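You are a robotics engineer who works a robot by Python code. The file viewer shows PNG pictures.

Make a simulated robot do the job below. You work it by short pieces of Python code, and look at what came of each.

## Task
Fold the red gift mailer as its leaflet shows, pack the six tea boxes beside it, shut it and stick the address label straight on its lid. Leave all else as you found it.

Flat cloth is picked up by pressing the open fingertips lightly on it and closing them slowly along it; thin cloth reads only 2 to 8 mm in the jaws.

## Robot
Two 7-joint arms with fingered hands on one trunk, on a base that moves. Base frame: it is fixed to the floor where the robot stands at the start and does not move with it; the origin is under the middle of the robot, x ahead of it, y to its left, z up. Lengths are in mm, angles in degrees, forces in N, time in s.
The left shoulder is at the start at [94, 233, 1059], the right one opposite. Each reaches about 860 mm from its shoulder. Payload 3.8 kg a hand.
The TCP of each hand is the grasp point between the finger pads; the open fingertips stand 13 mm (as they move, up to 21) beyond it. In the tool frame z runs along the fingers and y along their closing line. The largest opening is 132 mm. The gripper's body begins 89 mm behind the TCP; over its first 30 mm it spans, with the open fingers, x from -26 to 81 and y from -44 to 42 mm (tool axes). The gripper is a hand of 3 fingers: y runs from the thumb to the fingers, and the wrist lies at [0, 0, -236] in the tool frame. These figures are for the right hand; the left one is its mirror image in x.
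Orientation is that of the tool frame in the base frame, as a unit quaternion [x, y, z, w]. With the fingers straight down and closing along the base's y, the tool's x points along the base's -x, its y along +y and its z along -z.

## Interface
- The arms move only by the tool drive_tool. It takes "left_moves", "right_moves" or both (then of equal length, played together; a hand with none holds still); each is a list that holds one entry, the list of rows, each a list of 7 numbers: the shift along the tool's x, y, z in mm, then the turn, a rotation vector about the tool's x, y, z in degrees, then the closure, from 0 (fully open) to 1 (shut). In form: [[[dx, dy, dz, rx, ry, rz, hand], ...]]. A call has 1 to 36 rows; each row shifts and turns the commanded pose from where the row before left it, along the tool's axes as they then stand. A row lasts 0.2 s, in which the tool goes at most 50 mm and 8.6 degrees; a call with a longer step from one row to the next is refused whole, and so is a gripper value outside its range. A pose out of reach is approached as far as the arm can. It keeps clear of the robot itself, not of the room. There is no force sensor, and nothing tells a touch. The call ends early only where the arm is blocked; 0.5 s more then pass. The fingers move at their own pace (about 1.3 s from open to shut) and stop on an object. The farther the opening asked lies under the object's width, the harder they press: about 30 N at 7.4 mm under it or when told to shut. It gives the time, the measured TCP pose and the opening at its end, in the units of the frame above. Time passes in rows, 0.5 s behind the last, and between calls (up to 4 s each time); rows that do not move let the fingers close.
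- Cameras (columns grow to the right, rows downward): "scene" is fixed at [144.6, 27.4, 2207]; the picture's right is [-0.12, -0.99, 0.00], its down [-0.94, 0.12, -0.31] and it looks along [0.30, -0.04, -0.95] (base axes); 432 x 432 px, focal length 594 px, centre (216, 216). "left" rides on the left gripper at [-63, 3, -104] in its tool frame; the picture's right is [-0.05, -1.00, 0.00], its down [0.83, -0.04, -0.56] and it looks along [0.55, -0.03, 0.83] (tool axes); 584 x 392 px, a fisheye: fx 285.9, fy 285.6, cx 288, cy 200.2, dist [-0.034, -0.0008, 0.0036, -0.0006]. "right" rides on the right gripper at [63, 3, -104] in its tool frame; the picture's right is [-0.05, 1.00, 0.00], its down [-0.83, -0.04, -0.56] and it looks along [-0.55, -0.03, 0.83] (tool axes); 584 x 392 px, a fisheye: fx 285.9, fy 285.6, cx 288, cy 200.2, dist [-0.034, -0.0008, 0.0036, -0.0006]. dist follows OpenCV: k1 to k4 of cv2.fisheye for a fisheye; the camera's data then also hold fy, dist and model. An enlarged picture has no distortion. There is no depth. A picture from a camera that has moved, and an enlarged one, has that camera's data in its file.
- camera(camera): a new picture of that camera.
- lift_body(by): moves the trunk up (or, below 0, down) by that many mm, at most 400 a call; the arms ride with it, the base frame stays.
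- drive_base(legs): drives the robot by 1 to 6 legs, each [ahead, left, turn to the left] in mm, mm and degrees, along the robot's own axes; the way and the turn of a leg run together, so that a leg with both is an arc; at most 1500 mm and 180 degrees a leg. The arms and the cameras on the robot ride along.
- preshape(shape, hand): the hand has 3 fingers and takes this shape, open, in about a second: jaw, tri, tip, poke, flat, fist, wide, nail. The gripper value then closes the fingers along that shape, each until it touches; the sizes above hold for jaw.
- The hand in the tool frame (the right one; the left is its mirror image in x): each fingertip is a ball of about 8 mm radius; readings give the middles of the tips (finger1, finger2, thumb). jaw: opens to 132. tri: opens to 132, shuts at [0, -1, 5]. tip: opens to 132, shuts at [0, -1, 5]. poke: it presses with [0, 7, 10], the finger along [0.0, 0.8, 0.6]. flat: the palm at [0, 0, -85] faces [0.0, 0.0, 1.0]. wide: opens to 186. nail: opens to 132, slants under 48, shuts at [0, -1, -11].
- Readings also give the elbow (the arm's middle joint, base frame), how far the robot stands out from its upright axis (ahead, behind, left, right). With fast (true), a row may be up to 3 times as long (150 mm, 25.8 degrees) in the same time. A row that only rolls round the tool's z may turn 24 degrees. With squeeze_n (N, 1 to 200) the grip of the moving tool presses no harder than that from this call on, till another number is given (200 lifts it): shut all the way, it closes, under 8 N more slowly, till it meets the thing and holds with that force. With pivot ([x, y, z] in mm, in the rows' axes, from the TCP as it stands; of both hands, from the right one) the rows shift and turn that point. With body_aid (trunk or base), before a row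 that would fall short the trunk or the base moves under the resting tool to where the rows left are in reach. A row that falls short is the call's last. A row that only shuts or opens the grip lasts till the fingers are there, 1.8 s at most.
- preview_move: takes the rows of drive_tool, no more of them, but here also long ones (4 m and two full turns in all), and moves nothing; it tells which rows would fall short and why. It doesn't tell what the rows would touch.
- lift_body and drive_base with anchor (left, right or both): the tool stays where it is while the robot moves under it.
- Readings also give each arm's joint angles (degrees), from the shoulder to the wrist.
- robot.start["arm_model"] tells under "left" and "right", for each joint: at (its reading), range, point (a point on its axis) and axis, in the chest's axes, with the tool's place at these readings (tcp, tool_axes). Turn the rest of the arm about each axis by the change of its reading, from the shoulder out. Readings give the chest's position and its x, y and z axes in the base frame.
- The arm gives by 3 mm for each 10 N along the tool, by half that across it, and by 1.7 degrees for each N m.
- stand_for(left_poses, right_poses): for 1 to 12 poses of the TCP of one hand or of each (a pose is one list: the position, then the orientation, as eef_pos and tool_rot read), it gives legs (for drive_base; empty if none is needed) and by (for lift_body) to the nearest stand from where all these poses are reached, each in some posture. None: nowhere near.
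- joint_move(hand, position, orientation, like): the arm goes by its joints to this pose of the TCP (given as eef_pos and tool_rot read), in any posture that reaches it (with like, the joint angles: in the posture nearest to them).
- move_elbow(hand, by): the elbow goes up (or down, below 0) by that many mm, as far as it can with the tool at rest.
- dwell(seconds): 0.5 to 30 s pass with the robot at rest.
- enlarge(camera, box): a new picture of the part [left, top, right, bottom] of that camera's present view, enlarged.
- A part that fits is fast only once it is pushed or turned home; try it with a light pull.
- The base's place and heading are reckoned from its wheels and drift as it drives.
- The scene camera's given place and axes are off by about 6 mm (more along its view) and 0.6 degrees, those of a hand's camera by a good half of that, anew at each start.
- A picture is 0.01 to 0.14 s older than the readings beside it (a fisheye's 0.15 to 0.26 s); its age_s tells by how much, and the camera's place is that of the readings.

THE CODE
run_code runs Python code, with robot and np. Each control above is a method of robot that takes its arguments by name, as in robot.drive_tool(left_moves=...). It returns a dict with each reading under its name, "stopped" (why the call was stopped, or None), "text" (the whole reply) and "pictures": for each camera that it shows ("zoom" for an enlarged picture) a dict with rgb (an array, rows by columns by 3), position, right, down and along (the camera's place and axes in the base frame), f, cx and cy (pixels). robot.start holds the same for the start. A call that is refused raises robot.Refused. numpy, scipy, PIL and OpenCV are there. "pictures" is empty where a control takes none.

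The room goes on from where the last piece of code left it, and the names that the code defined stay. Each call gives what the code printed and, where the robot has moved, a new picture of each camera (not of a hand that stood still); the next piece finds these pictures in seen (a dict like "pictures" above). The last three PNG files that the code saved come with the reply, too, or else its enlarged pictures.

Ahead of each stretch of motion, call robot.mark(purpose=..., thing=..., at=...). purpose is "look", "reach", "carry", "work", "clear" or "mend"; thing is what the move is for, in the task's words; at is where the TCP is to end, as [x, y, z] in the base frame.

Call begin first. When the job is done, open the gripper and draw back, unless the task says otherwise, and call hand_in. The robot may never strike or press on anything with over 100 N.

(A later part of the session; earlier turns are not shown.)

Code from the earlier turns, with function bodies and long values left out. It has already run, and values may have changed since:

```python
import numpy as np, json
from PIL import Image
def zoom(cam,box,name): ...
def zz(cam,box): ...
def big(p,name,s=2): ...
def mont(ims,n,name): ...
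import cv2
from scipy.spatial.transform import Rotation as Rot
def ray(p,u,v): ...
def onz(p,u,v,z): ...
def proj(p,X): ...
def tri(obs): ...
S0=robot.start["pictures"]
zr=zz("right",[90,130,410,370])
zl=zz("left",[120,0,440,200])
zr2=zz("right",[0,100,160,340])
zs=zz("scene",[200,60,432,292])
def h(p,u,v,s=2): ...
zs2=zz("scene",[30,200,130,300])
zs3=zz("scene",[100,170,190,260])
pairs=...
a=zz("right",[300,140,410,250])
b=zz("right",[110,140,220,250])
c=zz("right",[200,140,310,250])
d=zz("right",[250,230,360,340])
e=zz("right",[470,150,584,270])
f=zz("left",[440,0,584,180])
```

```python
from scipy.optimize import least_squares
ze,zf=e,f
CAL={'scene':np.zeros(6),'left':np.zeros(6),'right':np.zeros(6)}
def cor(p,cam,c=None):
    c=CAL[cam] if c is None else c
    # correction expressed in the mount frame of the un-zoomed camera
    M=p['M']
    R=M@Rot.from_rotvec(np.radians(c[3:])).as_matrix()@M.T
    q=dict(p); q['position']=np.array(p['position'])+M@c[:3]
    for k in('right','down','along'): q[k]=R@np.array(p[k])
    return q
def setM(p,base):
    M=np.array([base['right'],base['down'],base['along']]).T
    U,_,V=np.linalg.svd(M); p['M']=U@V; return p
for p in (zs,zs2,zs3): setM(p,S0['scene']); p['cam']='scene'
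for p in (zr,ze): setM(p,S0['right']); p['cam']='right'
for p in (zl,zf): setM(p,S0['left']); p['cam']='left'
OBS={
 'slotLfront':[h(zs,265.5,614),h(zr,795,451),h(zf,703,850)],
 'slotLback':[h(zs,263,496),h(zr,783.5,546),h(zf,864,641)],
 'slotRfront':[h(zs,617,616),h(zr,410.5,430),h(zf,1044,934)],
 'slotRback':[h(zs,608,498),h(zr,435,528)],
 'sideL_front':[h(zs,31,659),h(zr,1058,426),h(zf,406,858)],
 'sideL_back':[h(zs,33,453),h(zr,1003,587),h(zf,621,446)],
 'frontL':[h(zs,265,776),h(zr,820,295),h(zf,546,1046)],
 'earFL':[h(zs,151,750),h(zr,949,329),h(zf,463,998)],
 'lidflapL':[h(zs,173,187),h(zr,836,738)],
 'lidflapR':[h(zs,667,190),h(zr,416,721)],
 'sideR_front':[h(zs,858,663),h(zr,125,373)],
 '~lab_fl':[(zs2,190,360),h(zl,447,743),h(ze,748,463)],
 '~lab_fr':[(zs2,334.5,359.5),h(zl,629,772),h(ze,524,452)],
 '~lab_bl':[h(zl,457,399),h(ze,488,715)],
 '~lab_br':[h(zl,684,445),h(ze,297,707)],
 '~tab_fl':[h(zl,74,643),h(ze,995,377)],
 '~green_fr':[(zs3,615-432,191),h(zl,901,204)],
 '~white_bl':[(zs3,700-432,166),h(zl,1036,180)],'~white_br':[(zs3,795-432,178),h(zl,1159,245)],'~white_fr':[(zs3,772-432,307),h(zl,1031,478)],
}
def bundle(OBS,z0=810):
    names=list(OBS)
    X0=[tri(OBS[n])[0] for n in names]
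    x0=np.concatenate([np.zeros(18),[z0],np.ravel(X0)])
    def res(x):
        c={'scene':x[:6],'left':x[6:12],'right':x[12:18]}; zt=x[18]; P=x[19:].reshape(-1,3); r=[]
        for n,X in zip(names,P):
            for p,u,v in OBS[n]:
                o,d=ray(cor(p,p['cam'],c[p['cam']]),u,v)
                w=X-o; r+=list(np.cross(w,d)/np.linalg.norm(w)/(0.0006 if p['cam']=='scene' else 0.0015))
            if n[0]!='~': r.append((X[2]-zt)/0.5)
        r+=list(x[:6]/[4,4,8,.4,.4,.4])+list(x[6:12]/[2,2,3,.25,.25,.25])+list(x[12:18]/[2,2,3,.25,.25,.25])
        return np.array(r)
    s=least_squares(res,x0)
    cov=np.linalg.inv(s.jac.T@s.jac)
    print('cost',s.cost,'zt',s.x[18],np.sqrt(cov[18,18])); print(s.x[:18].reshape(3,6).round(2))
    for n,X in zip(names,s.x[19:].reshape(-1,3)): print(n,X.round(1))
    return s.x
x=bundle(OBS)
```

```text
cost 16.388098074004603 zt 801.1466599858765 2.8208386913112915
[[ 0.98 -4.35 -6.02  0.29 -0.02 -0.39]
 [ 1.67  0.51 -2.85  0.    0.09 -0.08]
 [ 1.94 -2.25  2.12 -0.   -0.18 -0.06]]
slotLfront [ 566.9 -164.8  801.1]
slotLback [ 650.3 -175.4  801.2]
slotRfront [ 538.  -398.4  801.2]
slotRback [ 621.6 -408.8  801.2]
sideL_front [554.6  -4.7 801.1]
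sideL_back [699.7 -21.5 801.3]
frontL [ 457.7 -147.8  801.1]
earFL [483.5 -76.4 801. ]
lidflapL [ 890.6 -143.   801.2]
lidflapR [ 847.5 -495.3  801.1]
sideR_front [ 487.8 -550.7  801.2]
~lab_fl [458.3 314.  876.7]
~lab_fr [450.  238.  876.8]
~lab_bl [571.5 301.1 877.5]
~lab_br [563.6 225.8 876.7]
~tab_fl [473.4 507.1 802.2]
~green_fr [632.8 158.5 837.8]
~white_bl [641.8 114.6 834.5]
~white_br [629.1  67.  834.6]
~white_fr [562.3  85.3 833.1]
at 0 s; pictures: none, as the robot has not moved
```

```python
CAL['scene'],CAL['left'],CAL['right']=x[:6],x[6:12],x[12:18]
ZT=799.5
def projN(p,X):
    X=np.asarray(X,float)-p['position']; x,y,z=X@p['right'],X@p['down'],X@p['along']
    if p.get('model')=='fisheye':
        r=np.maximum(np.hypot(x,y),1e-9); th=np.arctan2(r,z); k=p['dist']
        td=th*(1+k[0]*th**2+k[1]*th**4+k[2]*th**6+k[3]*th**8)
        return np.stack([p['cx']+p['f']*td*x/r,p['cy']+p['fy']*td*y/r],-1)
    z=np.where(z>1,z,np.nan)
    return np.stack([p['cx']+p['f']*x/z,p['cy']+p['f']*y/z],-1)
def rectify(p,C,ang,ur,vr,z,s=2,grid=20):
    # u: to the right (as seen by the robot), v: away
    ev=np.array([np.cos(np.radians(ang)),np.sin(np.radians(ang)),0]); eu=np.array([ev[1],-ev[0],0])
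    us=np.arange(ur[0],ur[1],1/s); vs=np.arange(vr[1],vr[0],-1/s)
    U,V=np.meshgrid(us,vs); X=np.array([C[0],C[1],z])+U[...,None]*eu+V[...,None]*ev
    px=np.nan_to_num(projN(p,X),nan=-10).astype(np.float32)
    im=cv2.remap(p['rgb'],px[...,0],px[...,1],cv2.INTER_CUBIC)
    im=np.clip(im*1.5,0,255).astype(np.uint8)
    if grid:
        for u in range(int(np.ceil(ur[0]/grid))*grid,int(ur[1]),grid):
            for v in range(int(np.ceil(vr[0]/grid))*grid,int(vr[1]),grid):
                cv2.circle(im,(int((u-ur[0])*s),int((vr[1]-v)*s)),1,(255,255,0),-1)
            cv2.putText(im,str(u),(int((u-ur[0])*s)-10,10),0,0.33,(255,255,255))
        for v in range(int(np.ceil(vr[0]/grid))*grid,int(vr[1]),grid):
            cv2.putText(im,str(v),(0,int((vr[1]-v)*s)+3),0,0.33,(255,255,255))
    return im
P=np.array([[566.9,-164.8],[650.3,-175.4],[538,-398.4],[621.6,-408.8]]); C0=P.mean(0); 
d=(P[0]+P[1]-P[2]-P[3])/2; A0=np.degrees(np.arctan2(d[1],d[0]))-90; print(C0,A0)
Image.fromarray(rectify(cor(zs,'scene'),C0,A0,(-300,300),(-230,380),801.1)).save('a.png')
pts={'lid_tuck_far':(400,70),'tuck_crease_L':(263,152),'tuck_crease_R':(574,153),'lid_crease_L':(264,348),'lid_crease_R':(594,349),'back_crease_L':(257,446),'back_crease_R':(612,448),'front_crease_L':(260,670),'front_crease_R':(627,673),'front_edge':(265,776),'earBL':(149,440),'earBL2':(148,374),'sideL_c1':(146,446),'sideL_c2':(134,450),'sideL_e':(33,453),'tabL':(27,496),'lidflapL':(173,187),'lidflapL2':(173,258),'tuckL':(267,110),'table_back':(600,39)}
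def toM(X,C=None,A=None):
    C=C0 if C is None else C; A=A0 if A is None else A
    ev=np.array([np.cos(np.radians(A)),np.sin(np.radians(A))]); eu=np.array([ev[1],-ev[0]])
    d=np.array(X[:2])-C; return np.array([d@eu,d@ev])
for k,(u,v) in pts.items():
    q=h(cor(zs,'scene'),u,v); print(k,toM(onz(*q,801.1)).round(1))
sc=cor(setM(S0['scene'],S0['scene']),'scene')
for k,(u,v,z) in {'front edge':(200,293.5,799),'front edge2':(400,296,799),'leaflet_bl':(76,147,800),'leaflet_br':(240,149,800),'table back l':(28,68,800)}.items():
    X=onz(sc,u,v,z); print(k,X.round(0),toM(X).round(0))
```

```text
[ 594.2  -286.85] -7.031376134672442
lid_tuck_far [-10.8 373.5]
tuck_crease_L [-112.1  305.8]
tuck_crease_R [111.4 306.4]
lid_crease_L [-114.9  152.3]
lid_crease_R [115.1 153. ]
back_crease_L [-121.4   78.9]
back_crease_R [122.3  78.9]
front_crease_L [-122.9  -80.9]
front_crease_R [120.7 -81.4]
front_edge [-121.3 -152.9]
earBL [-195.6   82.8]
earBL2 [-195.9  132.1]
sideL_c1 [-197.6   78.4]
sideL_c2 [-205.9   75.4]
sideL_e [-275.2   72.8]
tabL [-279.    41.3]
lidflapL [-177.1  277.2]
lidflapL2 [-177.7  221.2]
tuckL [-108.4  339.9]
table_back [136.7 400.4]
front edge [416.  31. 799.] [-293. -216.]
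front edge2 [ 354. -446.  799.] [ 187. -219.]
leaflet_bl [836. 310. 800.] [-622.  167.]
leaflet_br [ 781. -114.  800.] [-195.  164.]
table back l [1088.  430.  800.] [-771.  402.]
at 0 s; pictures: a.png
```

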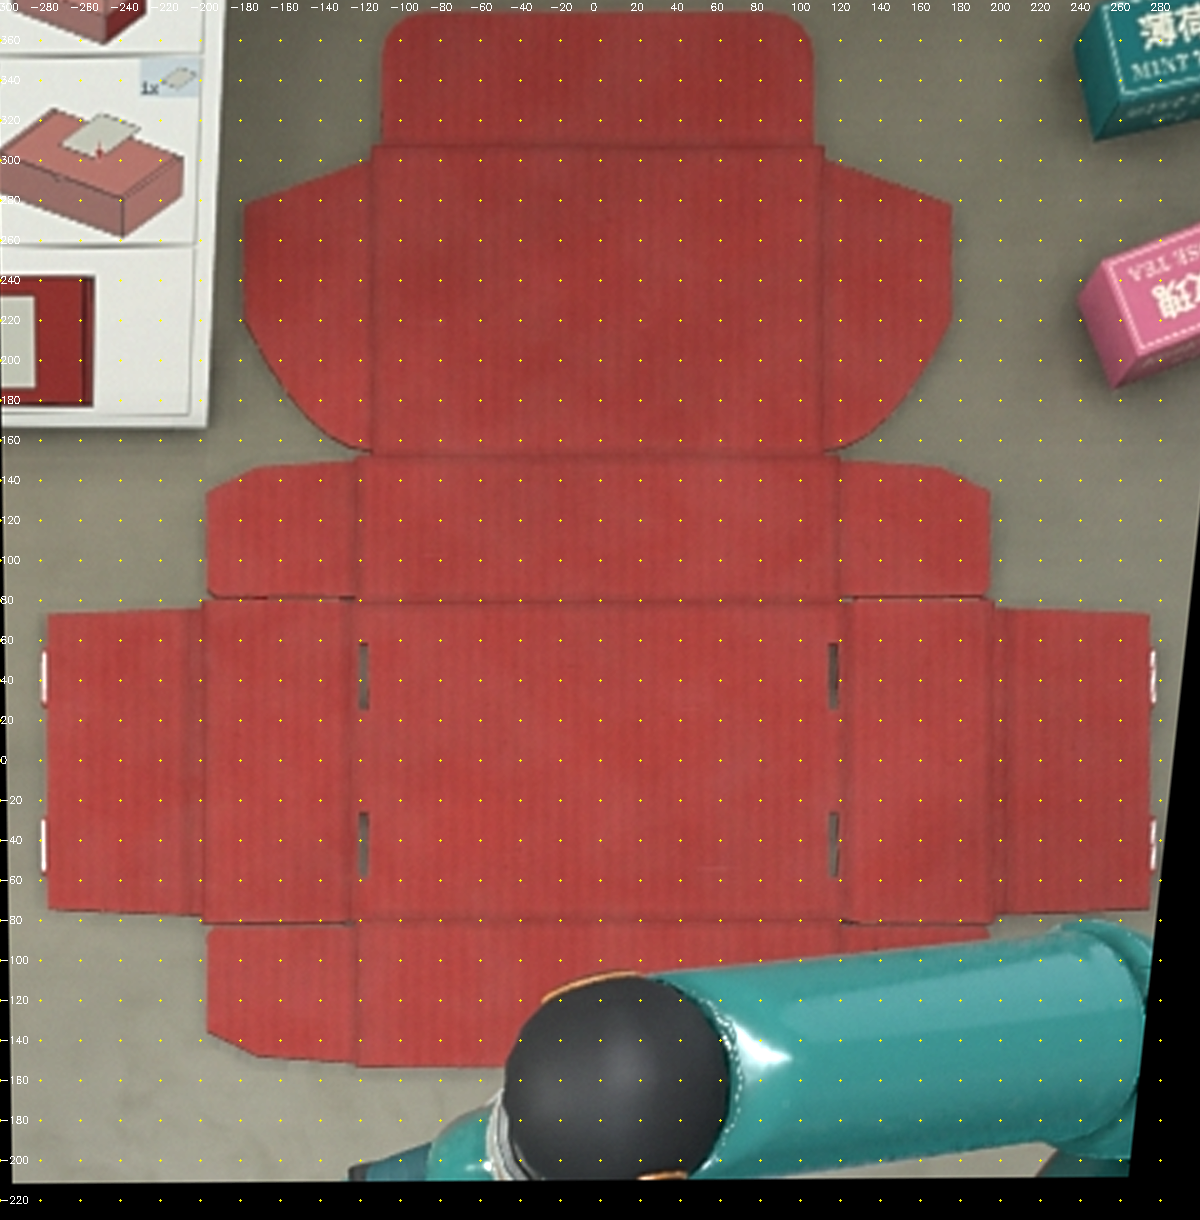

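```python
AM=robot.start['arm_model']
def fk_chest(hand,q):
    m=AM[hand]; R=np.eye(3); t=np.zeros(3); pts=[]
    for i in range(7):
        a=np.array(m['axis'][i]); a=a/np.linalg.norm(a); p=np.array(m['point'][i])
        pts.append(R@p+t)
        Ri=Rot.from_rotvec(a*np.radians(q[i]-m['at'][i])).as_matrix()
        t=t+R@(p-Ri@p); R=R@Ri
    return R@np.array(m['tcp'])+t, R@np.array(m['tool_axes']).T, np.array(pts)
def fk(hand,q,st):
    Rc=np.array(st['chest axes']).T; pc=np.array(st['chest position'])
    p,R,pts=fk_chest(hand,q); return Rc@p+pc,Rc@R,pts@Rc.T+pc
ST=robot.start
for hd in('left','right'):
    p,R,pts=fk(hd,ST[hd+'_joint angles'],ST); print(p.round(1),R.round(2),pts.round(0))
def frame():
    ev=np.array([np.cos(np.radians(A0)),np.sin(np.radians(A0)),0]); eu=np.array([ev[1],-ev[0],0])
    return np.array([eu,ev,[0,0,1.]]).T
def W(u,v,w=0): return np.array([C0[0],C0[1],ZT])+frame()@np.array([u,v,w],float)
def ori(z,y):
    # tool z and y given in mailer axes (u,v,w)
    z=np.array(z,float);z/=np.linalg.norm(z);y=np.array(y,float);y-=z*(y@z);y/=np.linalg.norm(y)
    return frame()@np.array([np.cross(y,z),y,z]).T
def pq(p,R): return [float(a) for a in p]+[float(a) for a in Rot.from_matrix(R).as_quat()]
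D=[0,0,-1]
L=[pq(W(-290,0,5),ori(D,[-1,0,0])),pq(W(-40,0,5),ori(D,[-1,0,0])),pq(W(-150,140,5),ori(D,[-1,0,0])),pq(W(-60,-160,5),ori(D,[0,-1,0]))]
Rr=[pq(W(290,0,5),ori(D,[-1,0,0])),pq(W(40,0,5),ori(D,[-1,0,0])),pq(W(150,140,5),ori(D,[-1,0,0])),pq(W(60,-160,5),ori(D,[0,-1,0]))]
print(robot.stand_for(left_poses=L,right_poses=Rr))
print(robot.stand_for(left_poses=L,right_poses=Rr+[pq(W(150,260,5),ori(D,[-1,0,0]))]))
```

```text
[ 486.3  244.6 1062.9] [[-1.  0.  0.]
 [ 0.  1.  0.]
 [-0.  0. -1.]] [[  64.  174. 1039.]
 [  94.  233. 1059.]
 [ 154.  303. 1086.]
 [ 313.  447. 1163.]
 [ 382.  395. 1213.]
 [ 486.  245. 1299.]
 [ 486.  245. 1244.]]
[ 330.6 -170.3 1055. ] [[-1.  0. -0.]
 [ 0.  1. -0.]
 [ 0. -0. -1.]] [[  64. -174. 1039.]
 [  94. -234. 1057.]
 [ 162. -299. 1078.]
 [ 332. -433. 1148.]
 [ 348. -353. 1205.]
 [ 331. -170. 1291.]
 [ 331. -170. 1236.]]
{'stopped': None, 'text': 'legs: [[150.0, -300.0, 0.0]]\nby: -100.0', 'legs': [[150.0, -300.0, 0.0]], 'by': -100.0, 'pictures': {}}
{'stopped': None, 'text': 'legs: [[150.0, -300.0, 0.0]]\nby: -100.0', 'legs': [[150.0, -300.0, 0.0]], 'by': -100.0, 'pictures': {}}
at 0 s; pictures: scene
```

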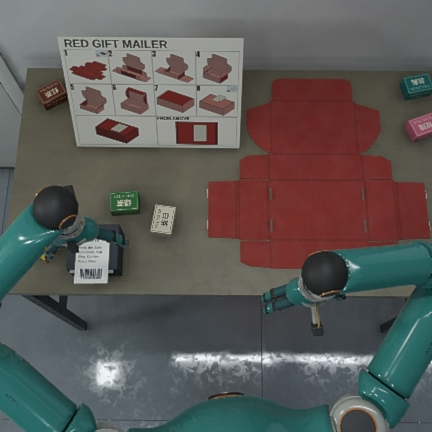

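```python
def _prep(hand):
    m=AM[hand]; A=np.array(m['axis']);A/=np.linalg.norm(A,axis=1)[:,None]
    return A,np.array(m['point']),np.array(m['at']),np.array(m['tcp']),np.array(m['tool_axes']).T,np.array(m['range'])
PR={h_:_prep(h_) for h_ in('left','right')}
def rotm(a,t):
    K=np.array([[0,-a[2],a[1]],[a[2],0,-a[0]],[-a[1],a[0],0]]); return np.eye(3)+np.sin(t)*K+(1-np.cos(t))*K@K
def fkj(hand,q):
    A,Pp,at,tcp,Rt,rg=PR[hand]; R=np.eye(3);t=np.zeros(3);pts=[];ax=[]
    for i in range(7):
        pts.append(R@Pp[i]+t);ax.append(R@A[i]);Ri=rotm(A[i],np.radians(q[i]-at[i]))
        t=t+R@(Pp[i]-Ri@Pp[i]);R=R@Ri
    p=R@tcp+t;pts=np.array(pts);ax=np.array(ax)
    return p,R@Rt,pts,np.vstack([np.cross(ax,p-pts).T,ax.T*300])
def ik(hand,p,R,q0,ch,it=80):
    pc,Rc=ch; p=Rc.T@(p-pc);R=Rc.T@R; q=np.array(q0,float); rg=PR[hand][5]; mid=rg.mean(1);half=(rg[:,1]-rg[:,0])/2
    for k in range(it):
        pp,RR,pts,J=fkj(hand,q)
        e=np.concatenate([p-pp,300*Rot.from_matrix(R@RR.T).as_rotvec()])
        n=np.linalg.norm(e)
        if n<0.3 and k>25:break
        if n>80:e*=80/n
        s=(q-mid)/half
        w=np.ones(7)
        for _ in range(2):
            Jw=J*w; Ji=Jw.T@np.linalg.inv(Jw@Jw.T+25*np.eye(6)); dq=w*(Ji@e)
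            bad=((q>=rg[:,1]-1e-6)&(dq>0))|((q<=rg[:,0]+1e-6)&(dq<0)); 
            if not bad.any():break
            w[bad]=0
        N=np.eye(7)-np.linalg.pinv(J)@J
        dq=dq+(N@(-0.15*s**7) if k<it-15 else 0)
        q=np.clip(q+np.degrees(dq),rg[:,0],rg[:,1])
    pp,RR,pts,J=fkj(hand,q)
    err=np.linalg.norm(np.concatenate([p-pp,300*Rot.from_matrix(R@RR.T).as_rotvec()]))
    return q,err,np.min(half-abs(q-mid)),pts@Rc.T+pc
def chest(st): return np.array(st['chest position']),np.array(st['chest axes']).T
def chest_at(u,v,dz=0):
    Rz=Rot.from_euler('z',A0,degrees=True).as_matrix(); b=W(u,v);b[2]=0
    return b+Rz@(np.array(robot.start['chest position'])+[0,0,dz]),Rz@np.array(robot.start['chest axes']).T
def Minv(X): return frame().T@(np.array(X)-np.array([C0[0],C0[1],ZT]))
ch=chest_at(0,-447)
for nm,(p,R) in {'front':(W(40,-160,5),ori(D,[0,-1,0])),'front2':(W(40,-160,5),ori(D,[0,1,0])),'side':(W(290,0,5),ori(D,[1,0,0])),'side2':(W(290,0,5),ori(D,[-1,0,0])),'base':(W(40,0,5),ori(D,[-1,0,0])),'ear':(W(200,110,5),ori(D,[-1,0,0])),'flap':(W(180,250,5),ori(D,[-1,0,0])),'high':(W(130,0,160),ori(D,[-1,0,0]))}.items():
    q,e,m,pts=ik('right',p,R,ST['right_joint angles'],ch); print(nm,q.round(0),round(e,1),round(m),Minv(pts[3]).round(0))
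```

```text
front [113.  44. -77. 139.  88. -87. -60.] 0.0 5 [313. -39. 256.]
front2 [120.  45. -84. 139.  89. -80. 120.] 0.0 5 [309. -40. 292.]
side [102.  90. -76. 121.  94. -79. 145.] 0.0 23 [ 512. -192.  298.]
side2 [ 85.  87. -55. 120.  91. -86. -35.] 0.0 24 [ 517. -194.  261.]
base [113.  48. -77. 110.  90. -86.  -3.] 0.0 29 [335. -46. 260.]
ear [103.  64. -69.  94.  90. -89. -36.] 0.0 26 [423. -90. 248.]
flap [112.  37. -69.  38.  86. -90. -65.] 0.0 25 [278. -33. 242.]
high [128.  67. -72. 113. 110. -96. -14.] 0.0 19 [409. -99. 356.]
at 0 s; pictures: none, as the robot has not moved
```

```python
LOG=[]
def upd(r):
    global ST
    ST=r; LOG.append({k:v for k,v in r.items() if k!='pictures'}); return r
def pose(hd,st=None):
    st=ST if st is None else st
    return np.array(st[hd+'_eef_pos']),Rot.from_quat(st[hd+'_tool_rot']).as_matrix()
robot.mark(purpose="reach",thing="red gift mailer",at=[560,-330,1055])
r=upd(robot.drive_base(legs=[[166,-223,-7]])); print(r['text'])
r=upd(robot.preshape(shape="nail",hand="right")); print(r['text'])
```

```text
clock: 2.7
left_eef_pos: [664.2, -44.0, 1062.4]
left_tool_rot: [0.06, 0.998, -0.001, -0.001]
left_width: 131.8
left_shape: jaw
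left_fingertips: [[-11.9, 74.9, 5.5], [11.6, 73.7, 5.1], [-0.5, -75.4, 4.1]]
left_joint angles: [127.2, 76.0, -59.7, 95.6, -69.0, 115.2, -34.6]
left_elbow: [520.1, 176.2, 1165.9]
right_eef_pos: [460.3, -438.0, 1056.7]
right_tool_rot: [0.061, 0.998, 0.0, 0.0]
right_width: 132.2
right_shape: jaw
right_fingertips: [[12.5, 74.6, 5.3], [-11.3, 73.9, 5.2], [-0.9, -75.1, 3.2]]
right_joint angles: [121.6, 70.6, -38.3, 125.0, 128.9, -115.2, 5.4]
right_elbow: [430.8, -696.7, 1144.6]
trunk travel left (down, up): [-350.0, 132.0]
robot x, y, heading: [151.2, -229.5, -7.1]
stands out: [573.0, 280.0, 520.0, 506.0]
chest position: [198.8, -235.6, 1049.3]
chest axes: [[0.8677, -0.1066, -0.4855], [0.1214, 0.9926, -0.0009], [0.482, -0.0582, 0.8742]]
clock: 3.6
left_eef_pos: [665.1, -46.5, 1062.0]
left_tool_rot: [0.061, 0.998, 0.0, -0.001]
left_width: 131.8
left_shape: jaw
left_fingertips: [[-11.9, 74.9, 5.5], [11.6, 73.7, 5.1], [-0.5, -75.4, 4.1]]
left_joint angles: [127.2, 76.0, -59.7, 95.6, -69.0, 115.2, -34.6]
left_elbow: [520.1, 176.2, 1165.9]
right_eef_pos: [460.3, -439.5, 1055.3]
right_tool_rot: [0.061, 0.998, 0.0, 0.0]
right_width: 132.2
right_shape: nail
right_fingertips: [[12.5, 74.6, 5.3], [-11.3, 73.9, 5.2], [-0.9, -75.1, 3.2]]
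right_joint angles: [121.6, 70.6, -38.3, 125.0, 128.9, -115.2, 5.4]
right_elbow: [428.1, -700.5, 1147.1]
trunk travel left (down, up): [-350.0, 132.0]
robot x, y, heading: [151.5, -229.9, -7.1]
stands out: [574.0, 280.0, 519.0, 507.0]
chest position: [199.6, -235.7, 1048.6]
chest axes: [[0.8675, -0.1063, -0.4859], [0.1216, 0.9926, 0.0], [0.4823, -0.0591, 0.874]]
at 4 s; pictures: scene, right, left
```

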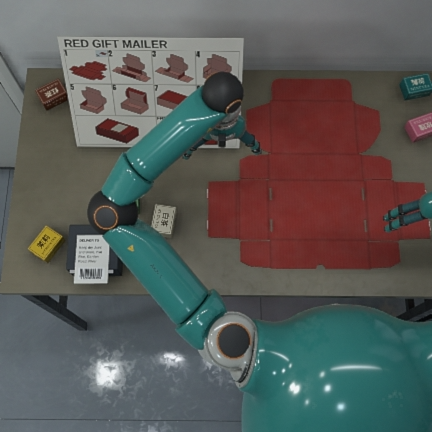

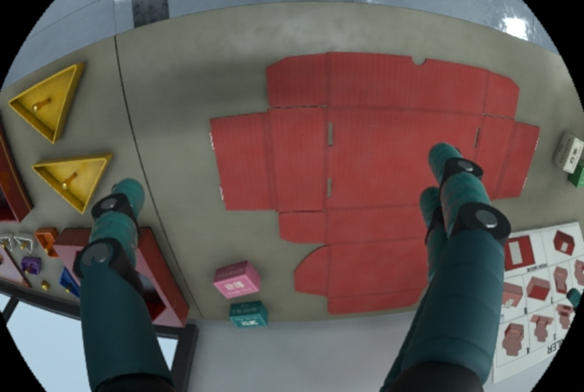

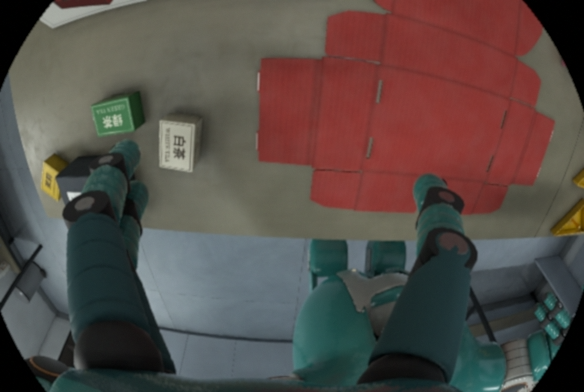

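```python
MT={}
for hd in('left','right'):
    p,R=pose(hd,robot.start); MT[hd]=R.T@setM(S0[hd],S0[hd])['M']
def Z(cam,box=None):
    r=robot.camera(camera=cam) if box is None else robot.enlarge(camera=cam,box=[int(round(b)) for b in box])
    p=dict(r['pictures'][cam if box is None else 'zoom']); p['cam']=cam
    p['M']=S0['scene']['M'] if cam=='scene' else pose(cam)[1]@MT[cam]
    if cam!='scene': p['tool']=pose(cam)
    return p
def C_(p): return cor(p,p['cam'])
def mir(P): return [(-a,b) for a,b in P]
PAN={}
PAN['base']=(None,None,None,[(-124,-80),(124,-80),(124,80),(-124,80)])
PAN['front']=('base',(0,-80),(-1,0),[(-121,-80),(121,-80),(121,-153),(11,-153),(8,-145),(0,-142),(-8,-145),(-11,-153),(-121,-153)])
PAN['back']=('base',(0,80),(1,0),[(-121,80),(121,80),(121,153),(-121,153)])
PAN['lid']=('back',(0,153),(1,0),[(-113,153),(113,153),(113,307),(-113,307)])
PAN['tuck']=('lid',(0,307),(1,0),[(-108,307),(108,307),(108,355),(102,369),(88,374),(-88,374),(-102,369),(-108,355)])
for s,n in((1,'R'),(-1,'L')):
    m=(lambda P:P) if s>0 else mir
    PAN['earF'+n]=('front',(121*s,0),(0,-s),m([(121,-82),(196,-82),(196,-134),(172,-147),(121,-150)]))
    PAN['earB'+n]=('back',(121*s,0),(0,-s),m([(121,82),(196,82),(196,134),(172,147),(121,150)]))
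    PAN['flap'+n]=('lid',(113*s,0),(0,-s),m([(113,155),(130,160),(150,175),(165,197),(177,221),(177,277),(113,300)]))
    PAN['side'+n]=('base',(124*s,0),(0,-s),m([(124,-80),(197.5,-80),(197.5,80),(124,80)]))
    PAN['strip'+n]=('side'+n,(197.5*s,0),(0,-s),m([(197.5,-76),(205.5,-76),(205.5,76),(197.5,76)]))
    PAN['inner'+n]=('strip'+n,(205.5*s,0),(0,-s),m([(205.5,-76),(275,-73.5),(275,-56),(279,-55),(279,-28),(275,-27),(275,27),(279,28),(279,55),(275,56),(275,73.5),(205.5,76)]))
ANG={k:0. for k in PAN}
HZ=1.0
def ptf(name,ang):
    par,o,a,_=PAN[name]
    if par is None: return np.eye(3),np.zeros(3)
    R,t=ptf(par,ang); o=np.array([o[0],o[1],HZ]); Ri=rotm(np.array([a[0],a[1],0.]),np.radians(ang[name]))
    return R@Ri,t+R@(o-Ri@o)
def ppt(name,u,v,ang=None,w=None):
    R,t=ptf(name,ANG if ang is None else ang); return R@np.array([u,v,HZ if w is None else w])+t
def Wv(P): return np.array([C0[0],C0[1],ZT])+np.asarray(P,float)@frame().T
def polys(ang=None):
    out={n:np.array([ppt(n,u,v,ang) for u,v in PAN[n][3]]) for n in PAN}
    for s in(1,-1):
        for t in(1,-1): out['slot%d%d'%(s,t)]=np.array([[s*115,t*26,2],[s*120,t*26,2],[s*120,t*58,2],[s*115,t*58,2]],float)
    return out
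def draw(p,s=2,ang=None,model=True,pts=(),gain=1.4,names=None):
    q=C_(p); im=cv2.resize(p['rgb'],None,fx=s,fy=s,interpolation=cv2.INTER_CUBIC); im=np.clip(im*gain,0,255).astype(np.uint8)
    if model:
        for n,P in polys(ang).items():
            if names and n not in names: continue
            for a,b in zip(P,np.roll(P,-1,0)):
                X=Wv(a+np.linspace(0,1,max(2,int(np.linalg.norm(b-a)/3)))[:,None]*(b-a)); px=(projN(q,X)+0.5)*s-0.5
                for x_,y_ in px:
                    if np.isfinite(x_) and 0<=x_<im.shape[1]-1 and 0<=y_<im.shape[0]-1: im[int(round(y_)),int(round(x_))]=(255,255,0); im[int(round(y_)),int(round(x_))+1 if x_<im.shape[1]-2 else 0]=(255,255,0)
    for X in pts:
        px=(projN(q,np.array(X))+0.5)*s-0.5
        if np.isfinite(px).all(): cv2.circle(im,(int(px[0]),int(px[1])),3,(0,255,255),1)
    return im
def save(im,n): Image.fromarray(im).save(n)
r1=Z('right',[200,30,550,330]); l1=Z('left',[240,0,570,240])
save(draw(r1),'a.png'); save(draw(l1),'b.png')
```

```text
at 4 s; pictures: a.png, b.png
```

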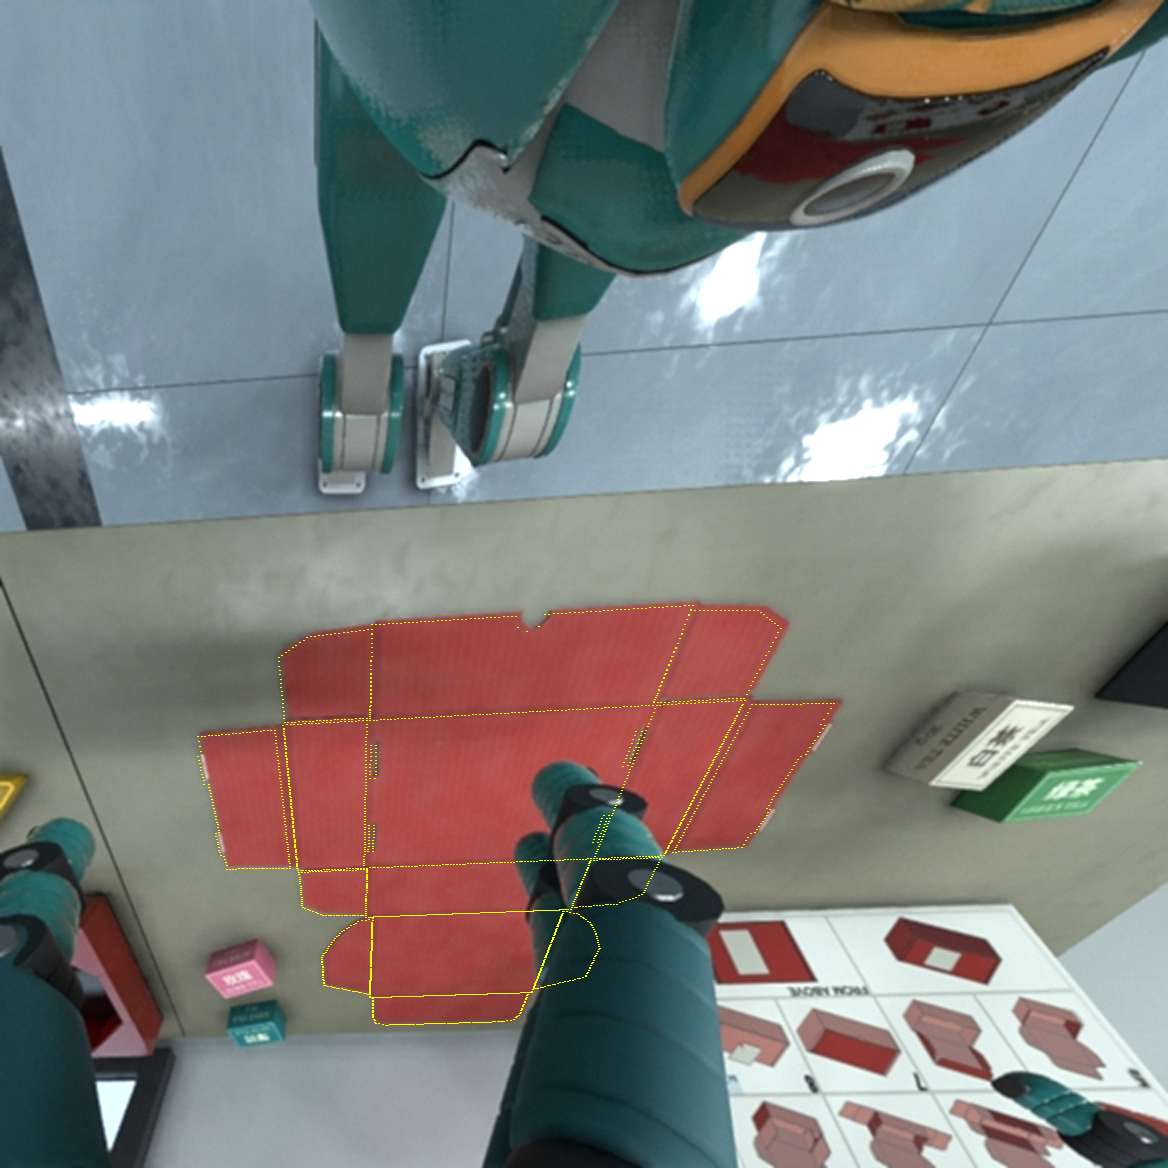

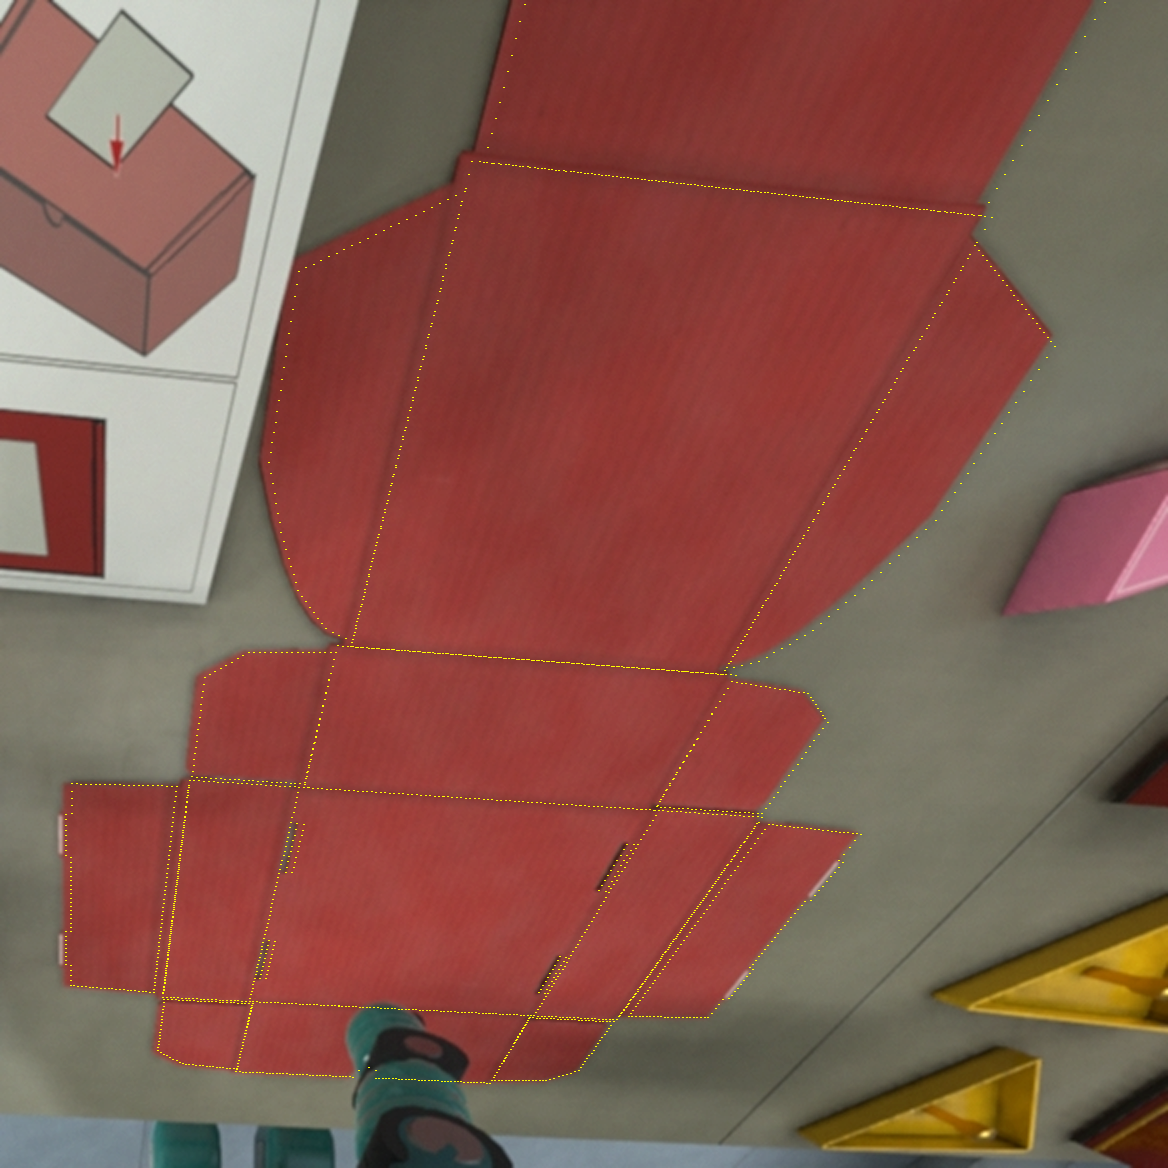

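```python
r1['ep']=1;l1['ep']=1
new={'sideR_front':[h(r1,199,737),h(l1,710,1017)],'sideR_back':[h(r1,227,869),h(l1,861,833),h(zs,836,458)],'sideL_front':[h(r1,842,701),h(l1,65,985)],'sideL_back':[h(r1,748,847),h(l1,65,783)],
'earFL':[h(r1,789,624),h(l1,156,1050)],'frontL':[h(r1,698,603)],'lidflapR':[h(r1,324,985),h(l1,1051,335)],'slotLback':[h(l1,287,848)],'slotLfront':[h(l1,261,958)],'slotRback':[h(l1,612,867)],'slotRfront':[h(l1,549,974)],'lidflapL':[h(l1,295,258)]}
OBS2={k:list(v) for k,v in OBS.items()}
for k,v in new.items(): OBS2.setdefault(k,[]).extend(v)
def bundle2(OBS,z0=801):
    names=list(OBS); X0=[tri(OBS[n])[0] for n in names]
    x0=np.concatenate([CAL['scene'],CAL['left'],CAL['right'],[z0],[0,0,0],np.ravel(X0)])
    cen=np.array([C0[0],C0[1],0])
    def res(x):
        c={'scene':x[:6],'left':x[6:12],'right':x[12:18]}; zt=x[18]; od=x[19:22]; P=x[22:].reshape(-1,3); r=[]
        Ro=rotm(np.array([0,0,1.]),np.radians(od[2]))
        for n,X in zip(names,P):
            for p,u,v in OBS[n]:
                o,d=ray(cor(p,p['cam'],c[p['cam']]),u,v)
                if p.get('ep',0)==0: o=Ro@(o-cen)+cen+[od[0],od[1],0]; d=Ro@d
                w=X-o; r+=list(np.cross(w,d)/np.linalg.norm(w)/(0.0006 if p['cam']=='scene' else 0.002))
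            if n[0]!='~': r.append((X[2]-zt)/0.5)
        r+=list(x[:6]/[4,4,8,.4,.4,.4])+list(x[6:12]/[2,2,3,.25,.25,.25])+list(x[12:18]/[2,2,3,.25,.25,.25])+list(od/[4,4,.5])
        return np.array(r)
    s=least_squares(res,x0); cov=np.linalg.inv(s.jac.T@s.jac)
    print('cost',s.cost,'zt',s.x[18],np.sqrt(cov[18,18]),'od',s.x[19:22]); print(s.x[:18].reshape(3,6).round(2))
    out={n:X for n,X in zip(names,s.x[22:].reshape(-1,3))}
    for n,X in out.items(): print(n,X.round(1),Minv(X).round(1))
    return s.x,out
x2,PT=bundle2(OBS2)
```

```text
cost 29.454422102453545 zt 801.7804658823932 2.6031372220264766 od [ 0.25336064  2.5797488  -0.07157562]
[[-0.35 -2.16 -7.37  0.41  0.04 -0.49]
 [ 2.35  0.41 -3.52 -0.04  0.11 -0.12]
 [ 2.2  -2.07  2.66 -0.14 -0.26 -0.13]]
slotLfront [ 568.3 -162.2  801.7] [-120.6  -40.9    2.2]
slotLback [ 651.4 -172.5  801.9] [-120.5   42.7    2.4]
slotRfront [ 539.5 -396.5  801.8] [115.5 -40.9   2.3]
slotRback [ 623.1 -406.8  801.8] [115.5  43.4   2.3]
sideL_front [555.5  -2.4 801.8] [-277.6  -73.2    2.3]
sideL_back [701.1 -19.7 801.9] [-278.3   73.4    2.4]
frontL [ 458.5 -145.7  801.8] [-123.4 -151.9    2.3]
earFL [484.9 -74.5 801.7] [-197.4 -134.5    2.2]
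lidflapL [ 893.3 -142.6  801.8] [-179.8  279.2    2.3]
lidflapR [ 850.4 -494.3  801.4] [174.5 279.6   1.9]
sideR_front [ 489.4 -549.6  801.9] [273.6 -71.8   2.4]
~lab_fl [459.3 316.3 876.5] [-582.1 -207.7   77. ]
~lab_fr [451.  240.1 876.7] [-505.5 -206.6   77.2]
~lab_bl [572.8 303.1 877.2] [-582.9  -93.4   77.7]
~lab_br [564.8 227.8 876.7] [-507.2  -92.2   77.2]
~tab_fl [474.7 509.5 801.8] [-775.8 -216.1    2.3]
~green_fr [633.7 160.7 838.9] [-449.   -15.6   39.4]
~white_bl [642.7 116.9 835.5] [-406.6   -1.3   36. ]
~white_br [630.2  69.2 835.5] [-357.7   -7.9   36. ]
~white_fr [563.4  87.4 834. ] [-367.7  -76.4   34.5]
sideR_back [ 634.6 -568.2  801.8] [274.2  74.5   2.3]
at 4 s; pictures: none, as the robot has not moved
```

```python
CAL['scene'],CAL['left'],CAL['right']=x2[:6],x2[6:12],x2[12:18]
ODO=x2[19:22].copy(); ODC=np.array([C0[0],C0[1],0.])
def C_(p):
    q=cor(p,p['cam'])
    if p['cam']=='scene':
        Ro=rotm(np.array([0,0,1.]),np.radians(ODO[2])); q['position']=Ro@(q['position']-ODC)+ODC+[ODO[0],ODO[1],0]
        for k in('right','down','along'): q[k]=Ro@q[k]
    return q
C0=W(-2.3,0.9)[:2]; A0=A0+0.1; ZT=800.0
from scipy.spatial.transform import Slerp
CMD={hd:[*pose(hd),0.0] for hd in('left','right')}
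def seg_n(a,b,mm,dg):
    return max(np.linalg.norm(b[0]-a[0])/mm, np.degrees(Rot.from_matrix(a[1].T@b[1]).magnitude())/dg)
def lerp(a,b,t):
    return [a[0]+(b[0]-a[0])*t, a[1]@Rot.from_rotvec(Rot.from_matrix(a[1].T@b[1]).as_rotvec()*t).as_matrix(), a[2]+(b[2]-a[2])*t]
def plan(L=None,R=None,mm=40,dg=8):
    # L,R: equal-length lists of waypoints (p,R,c[,speed]) ; None keeps the pose
    n=len(L or R); out={'left':[],'right':[]}; cur={k:list(v) for k,v in CMD.items()}
    for i in range(n):
        tg={};sp=mm;nmin=1
        for hd,w in(('left',L),('right',R)):
            if w is None or w[i] is None: tg[hd]=cur[hd]; continue
            t=w[i]; tg[hd]=[cur[hd][0] if t[0] is None else np.array(t[0],float),cur[hd][1] if t[1] is None else t[1],cur[hd][2] if t[2] is None else t[2]]
            if len(t)>3 and t[3]: sp=min(sp,t[3]) if t[3]<=mm else t[3]
            if len(t)>4: nmin=max(nmin,t[4])
        k=max(nmin,int(np.ceil(max(seg_n(cur[hd],tg[hd],sp,dg) for hd in cur)-1e-6)))
        for hd in cur:
            out[hd]+=[lerp(cur[hd],tg[hd],(j+1)/k) for j in range(k)]
        cur=tg
    if L is None: out.pop('left')
    if R is None: out.pop('right')
    return out
def rows(hd,seq,start=None):
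    a=CMD[hd] if start is None else start; o=[]
    for b in seq:
        o.append([float(v) for v in np.concatenate([a[1].T@(b[0]-a[0]),np.degrees(Rot.from_matrix(a[1].T@b[1]).as_rotvec()),[min(1,max(0,b[2]))]])]); a=b
    return o
def check(pl):
    for hd,seq in pl.items():
        q=ST[hd+'_joint angles']; worst=0;mg=99
        for b in seq:
            q,e,m,pts=ik(hd,b[0],b[1],q,chest(ST),it=30); worst=max(worst,e);mg=min(mg,m)
        print(hd,len(seq),'rows; ik err',round(worst,1),'margin',round(mg),'q',q.round(0),'elbow',Minv(pts[3]).round(0))
    if len(list(pl.values())[0])<=36: print(robot.preview_move(**{hd+'_moves':[rows(hd,s)] for hd,s in pl.items()})['text'])
def rep():
    for hd in('left','right'):
        p,R=pose(hd); F=frame().T
        print(hd,'M',Minv(p).round(1),'err',(F@(p-CMD[hd][0])).round(1),'rot',np.degrees(F@Rot.from_matrix(R@CMD[hd][1].T).as_rotvec()).round(1),'w',ST[hd+'_width'],'q',np.round(ST[hd+'_joint angles']))
        print('   tips',[Minv(p+R@np.array(t)).round(1).tolist() for t in ST[hd+'_fingertips']],'tool',ST[hd+'_fingertips'])
def run(pl,**kw):
    n=len(list(pl.values())[0]); i=0
    while i<n:
        j=min(n,i+36)
        r=upd(robot.drive_tool(**{hd+'_moves':[rows(hd,s[i:j])] for hd,s in pl.items()},**kw))
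        for hd,s in pl.items(): CMD[hd]=list(s[j-1])
        if r['stopped']:
            print('STOPPED',r['stopped']); print(r['text'][:600]); break
        i=j
    print('t',r['clock']); rep(); return r
def cl(w): return 1-w/132.
def tilt(u=0,v=0):
    z=np.array([np.tan(np.radians(u)),np.tan(np.radians(v)),-1.]); return z/np.linalg.norm(z)
RL=ori(tilt(20,0),[0,-1,0]); RRf=ori(D,[0,-1,0])
pl=plan(L=[(W(-70,0,35),RL,1.0)],R=[(W(60,-150,35),RRf,cl(38))])
check(pl)
```

```text
left 12 rows; ik err 0.0 margin 10 q [116.  69. -83. 120. -80.  61.  75.] elbow [-430.  -97.  304.]
right 12 rows; ik err 0.0 margin 3 q [124.  52. -82. 141.  96. -80. -65.] elbow [338. -53. 321.]
every row is in reach
left fingertips at the last pose, as now bent (base frame): [[532.0, -196.0, 827.0], [529.0, -219.0, 835.0], [679.0, -225.0, 832.0]]
right fingertips at the last pose, as now bent (base frame): [[364.0, -328.0, 830.0], [367.0, -304.0, 830.0], [513.0, -334.0, 831.0]]
at 4 s; pictures: scene
```

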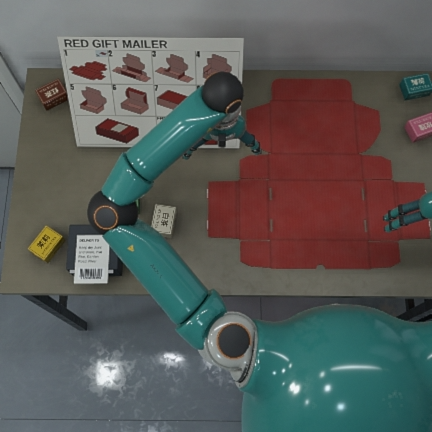

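```python
robot.mark(purpose="reach",thing="front wall of the red gift mailer",at=[float(a) for a in W(60,-150,35)])
r=run(pl)
def around(cam,X,size):
    p=Z(cam); u,v=projN(C_(p),np.array(X,float)); 
    Wd,Hh=(432,432) if cam=='scene' else (584,392)
    u=np.clip(u,size/2,Wd-size/2); v=np.clip(v,size/2,Hh-size/2)
    return Z(cam,[u-size/2,v-size/2,u+size/2,v+size/2])
ra=around('right',pose('right')[0],200); la=around('left',pose('right')[0]+[0,0,20],110)
save(draw(ra),'a.png'); save(draw(la,model=False),'b.png')
```

```text
t 6.4
left M [-70.4   0.3  35.5] err [-0.4  0.3  0.5] rot [-0.1 -0.2  0. ] w 3.8 q [115.  69. -82. 120. -80.  61.  74.]
   tips [[-79.3, -8.5, 26.2], [-57.2, -8.8, 34.2], [-69.2, 14.2, 31.2]] tool [[-11.5, 8.8, 5.7], [12.0, 9.1, 5.8], [-0.3, -13.9, 4.4]]
right M [  59.7 -150.4   34.2] err [-0.3 -0.4 -0.8] rot [-0.2 -0.2  0. ] w 39.3 q [ 104.   46.  -62.  140.   92. -100.  -64.]
   tips [[71.9, -177.9, 45.4], [48.0, -178.5, 45.2], [59.5, -119.6, 46.2]] tool [[12.2, 27.6, -11.1], [-11.7, 28.2, -11.0], [-0.1, -30.7, -12.1]]
at 6 s; pictures: scene, right, left, a.png, b.png
```

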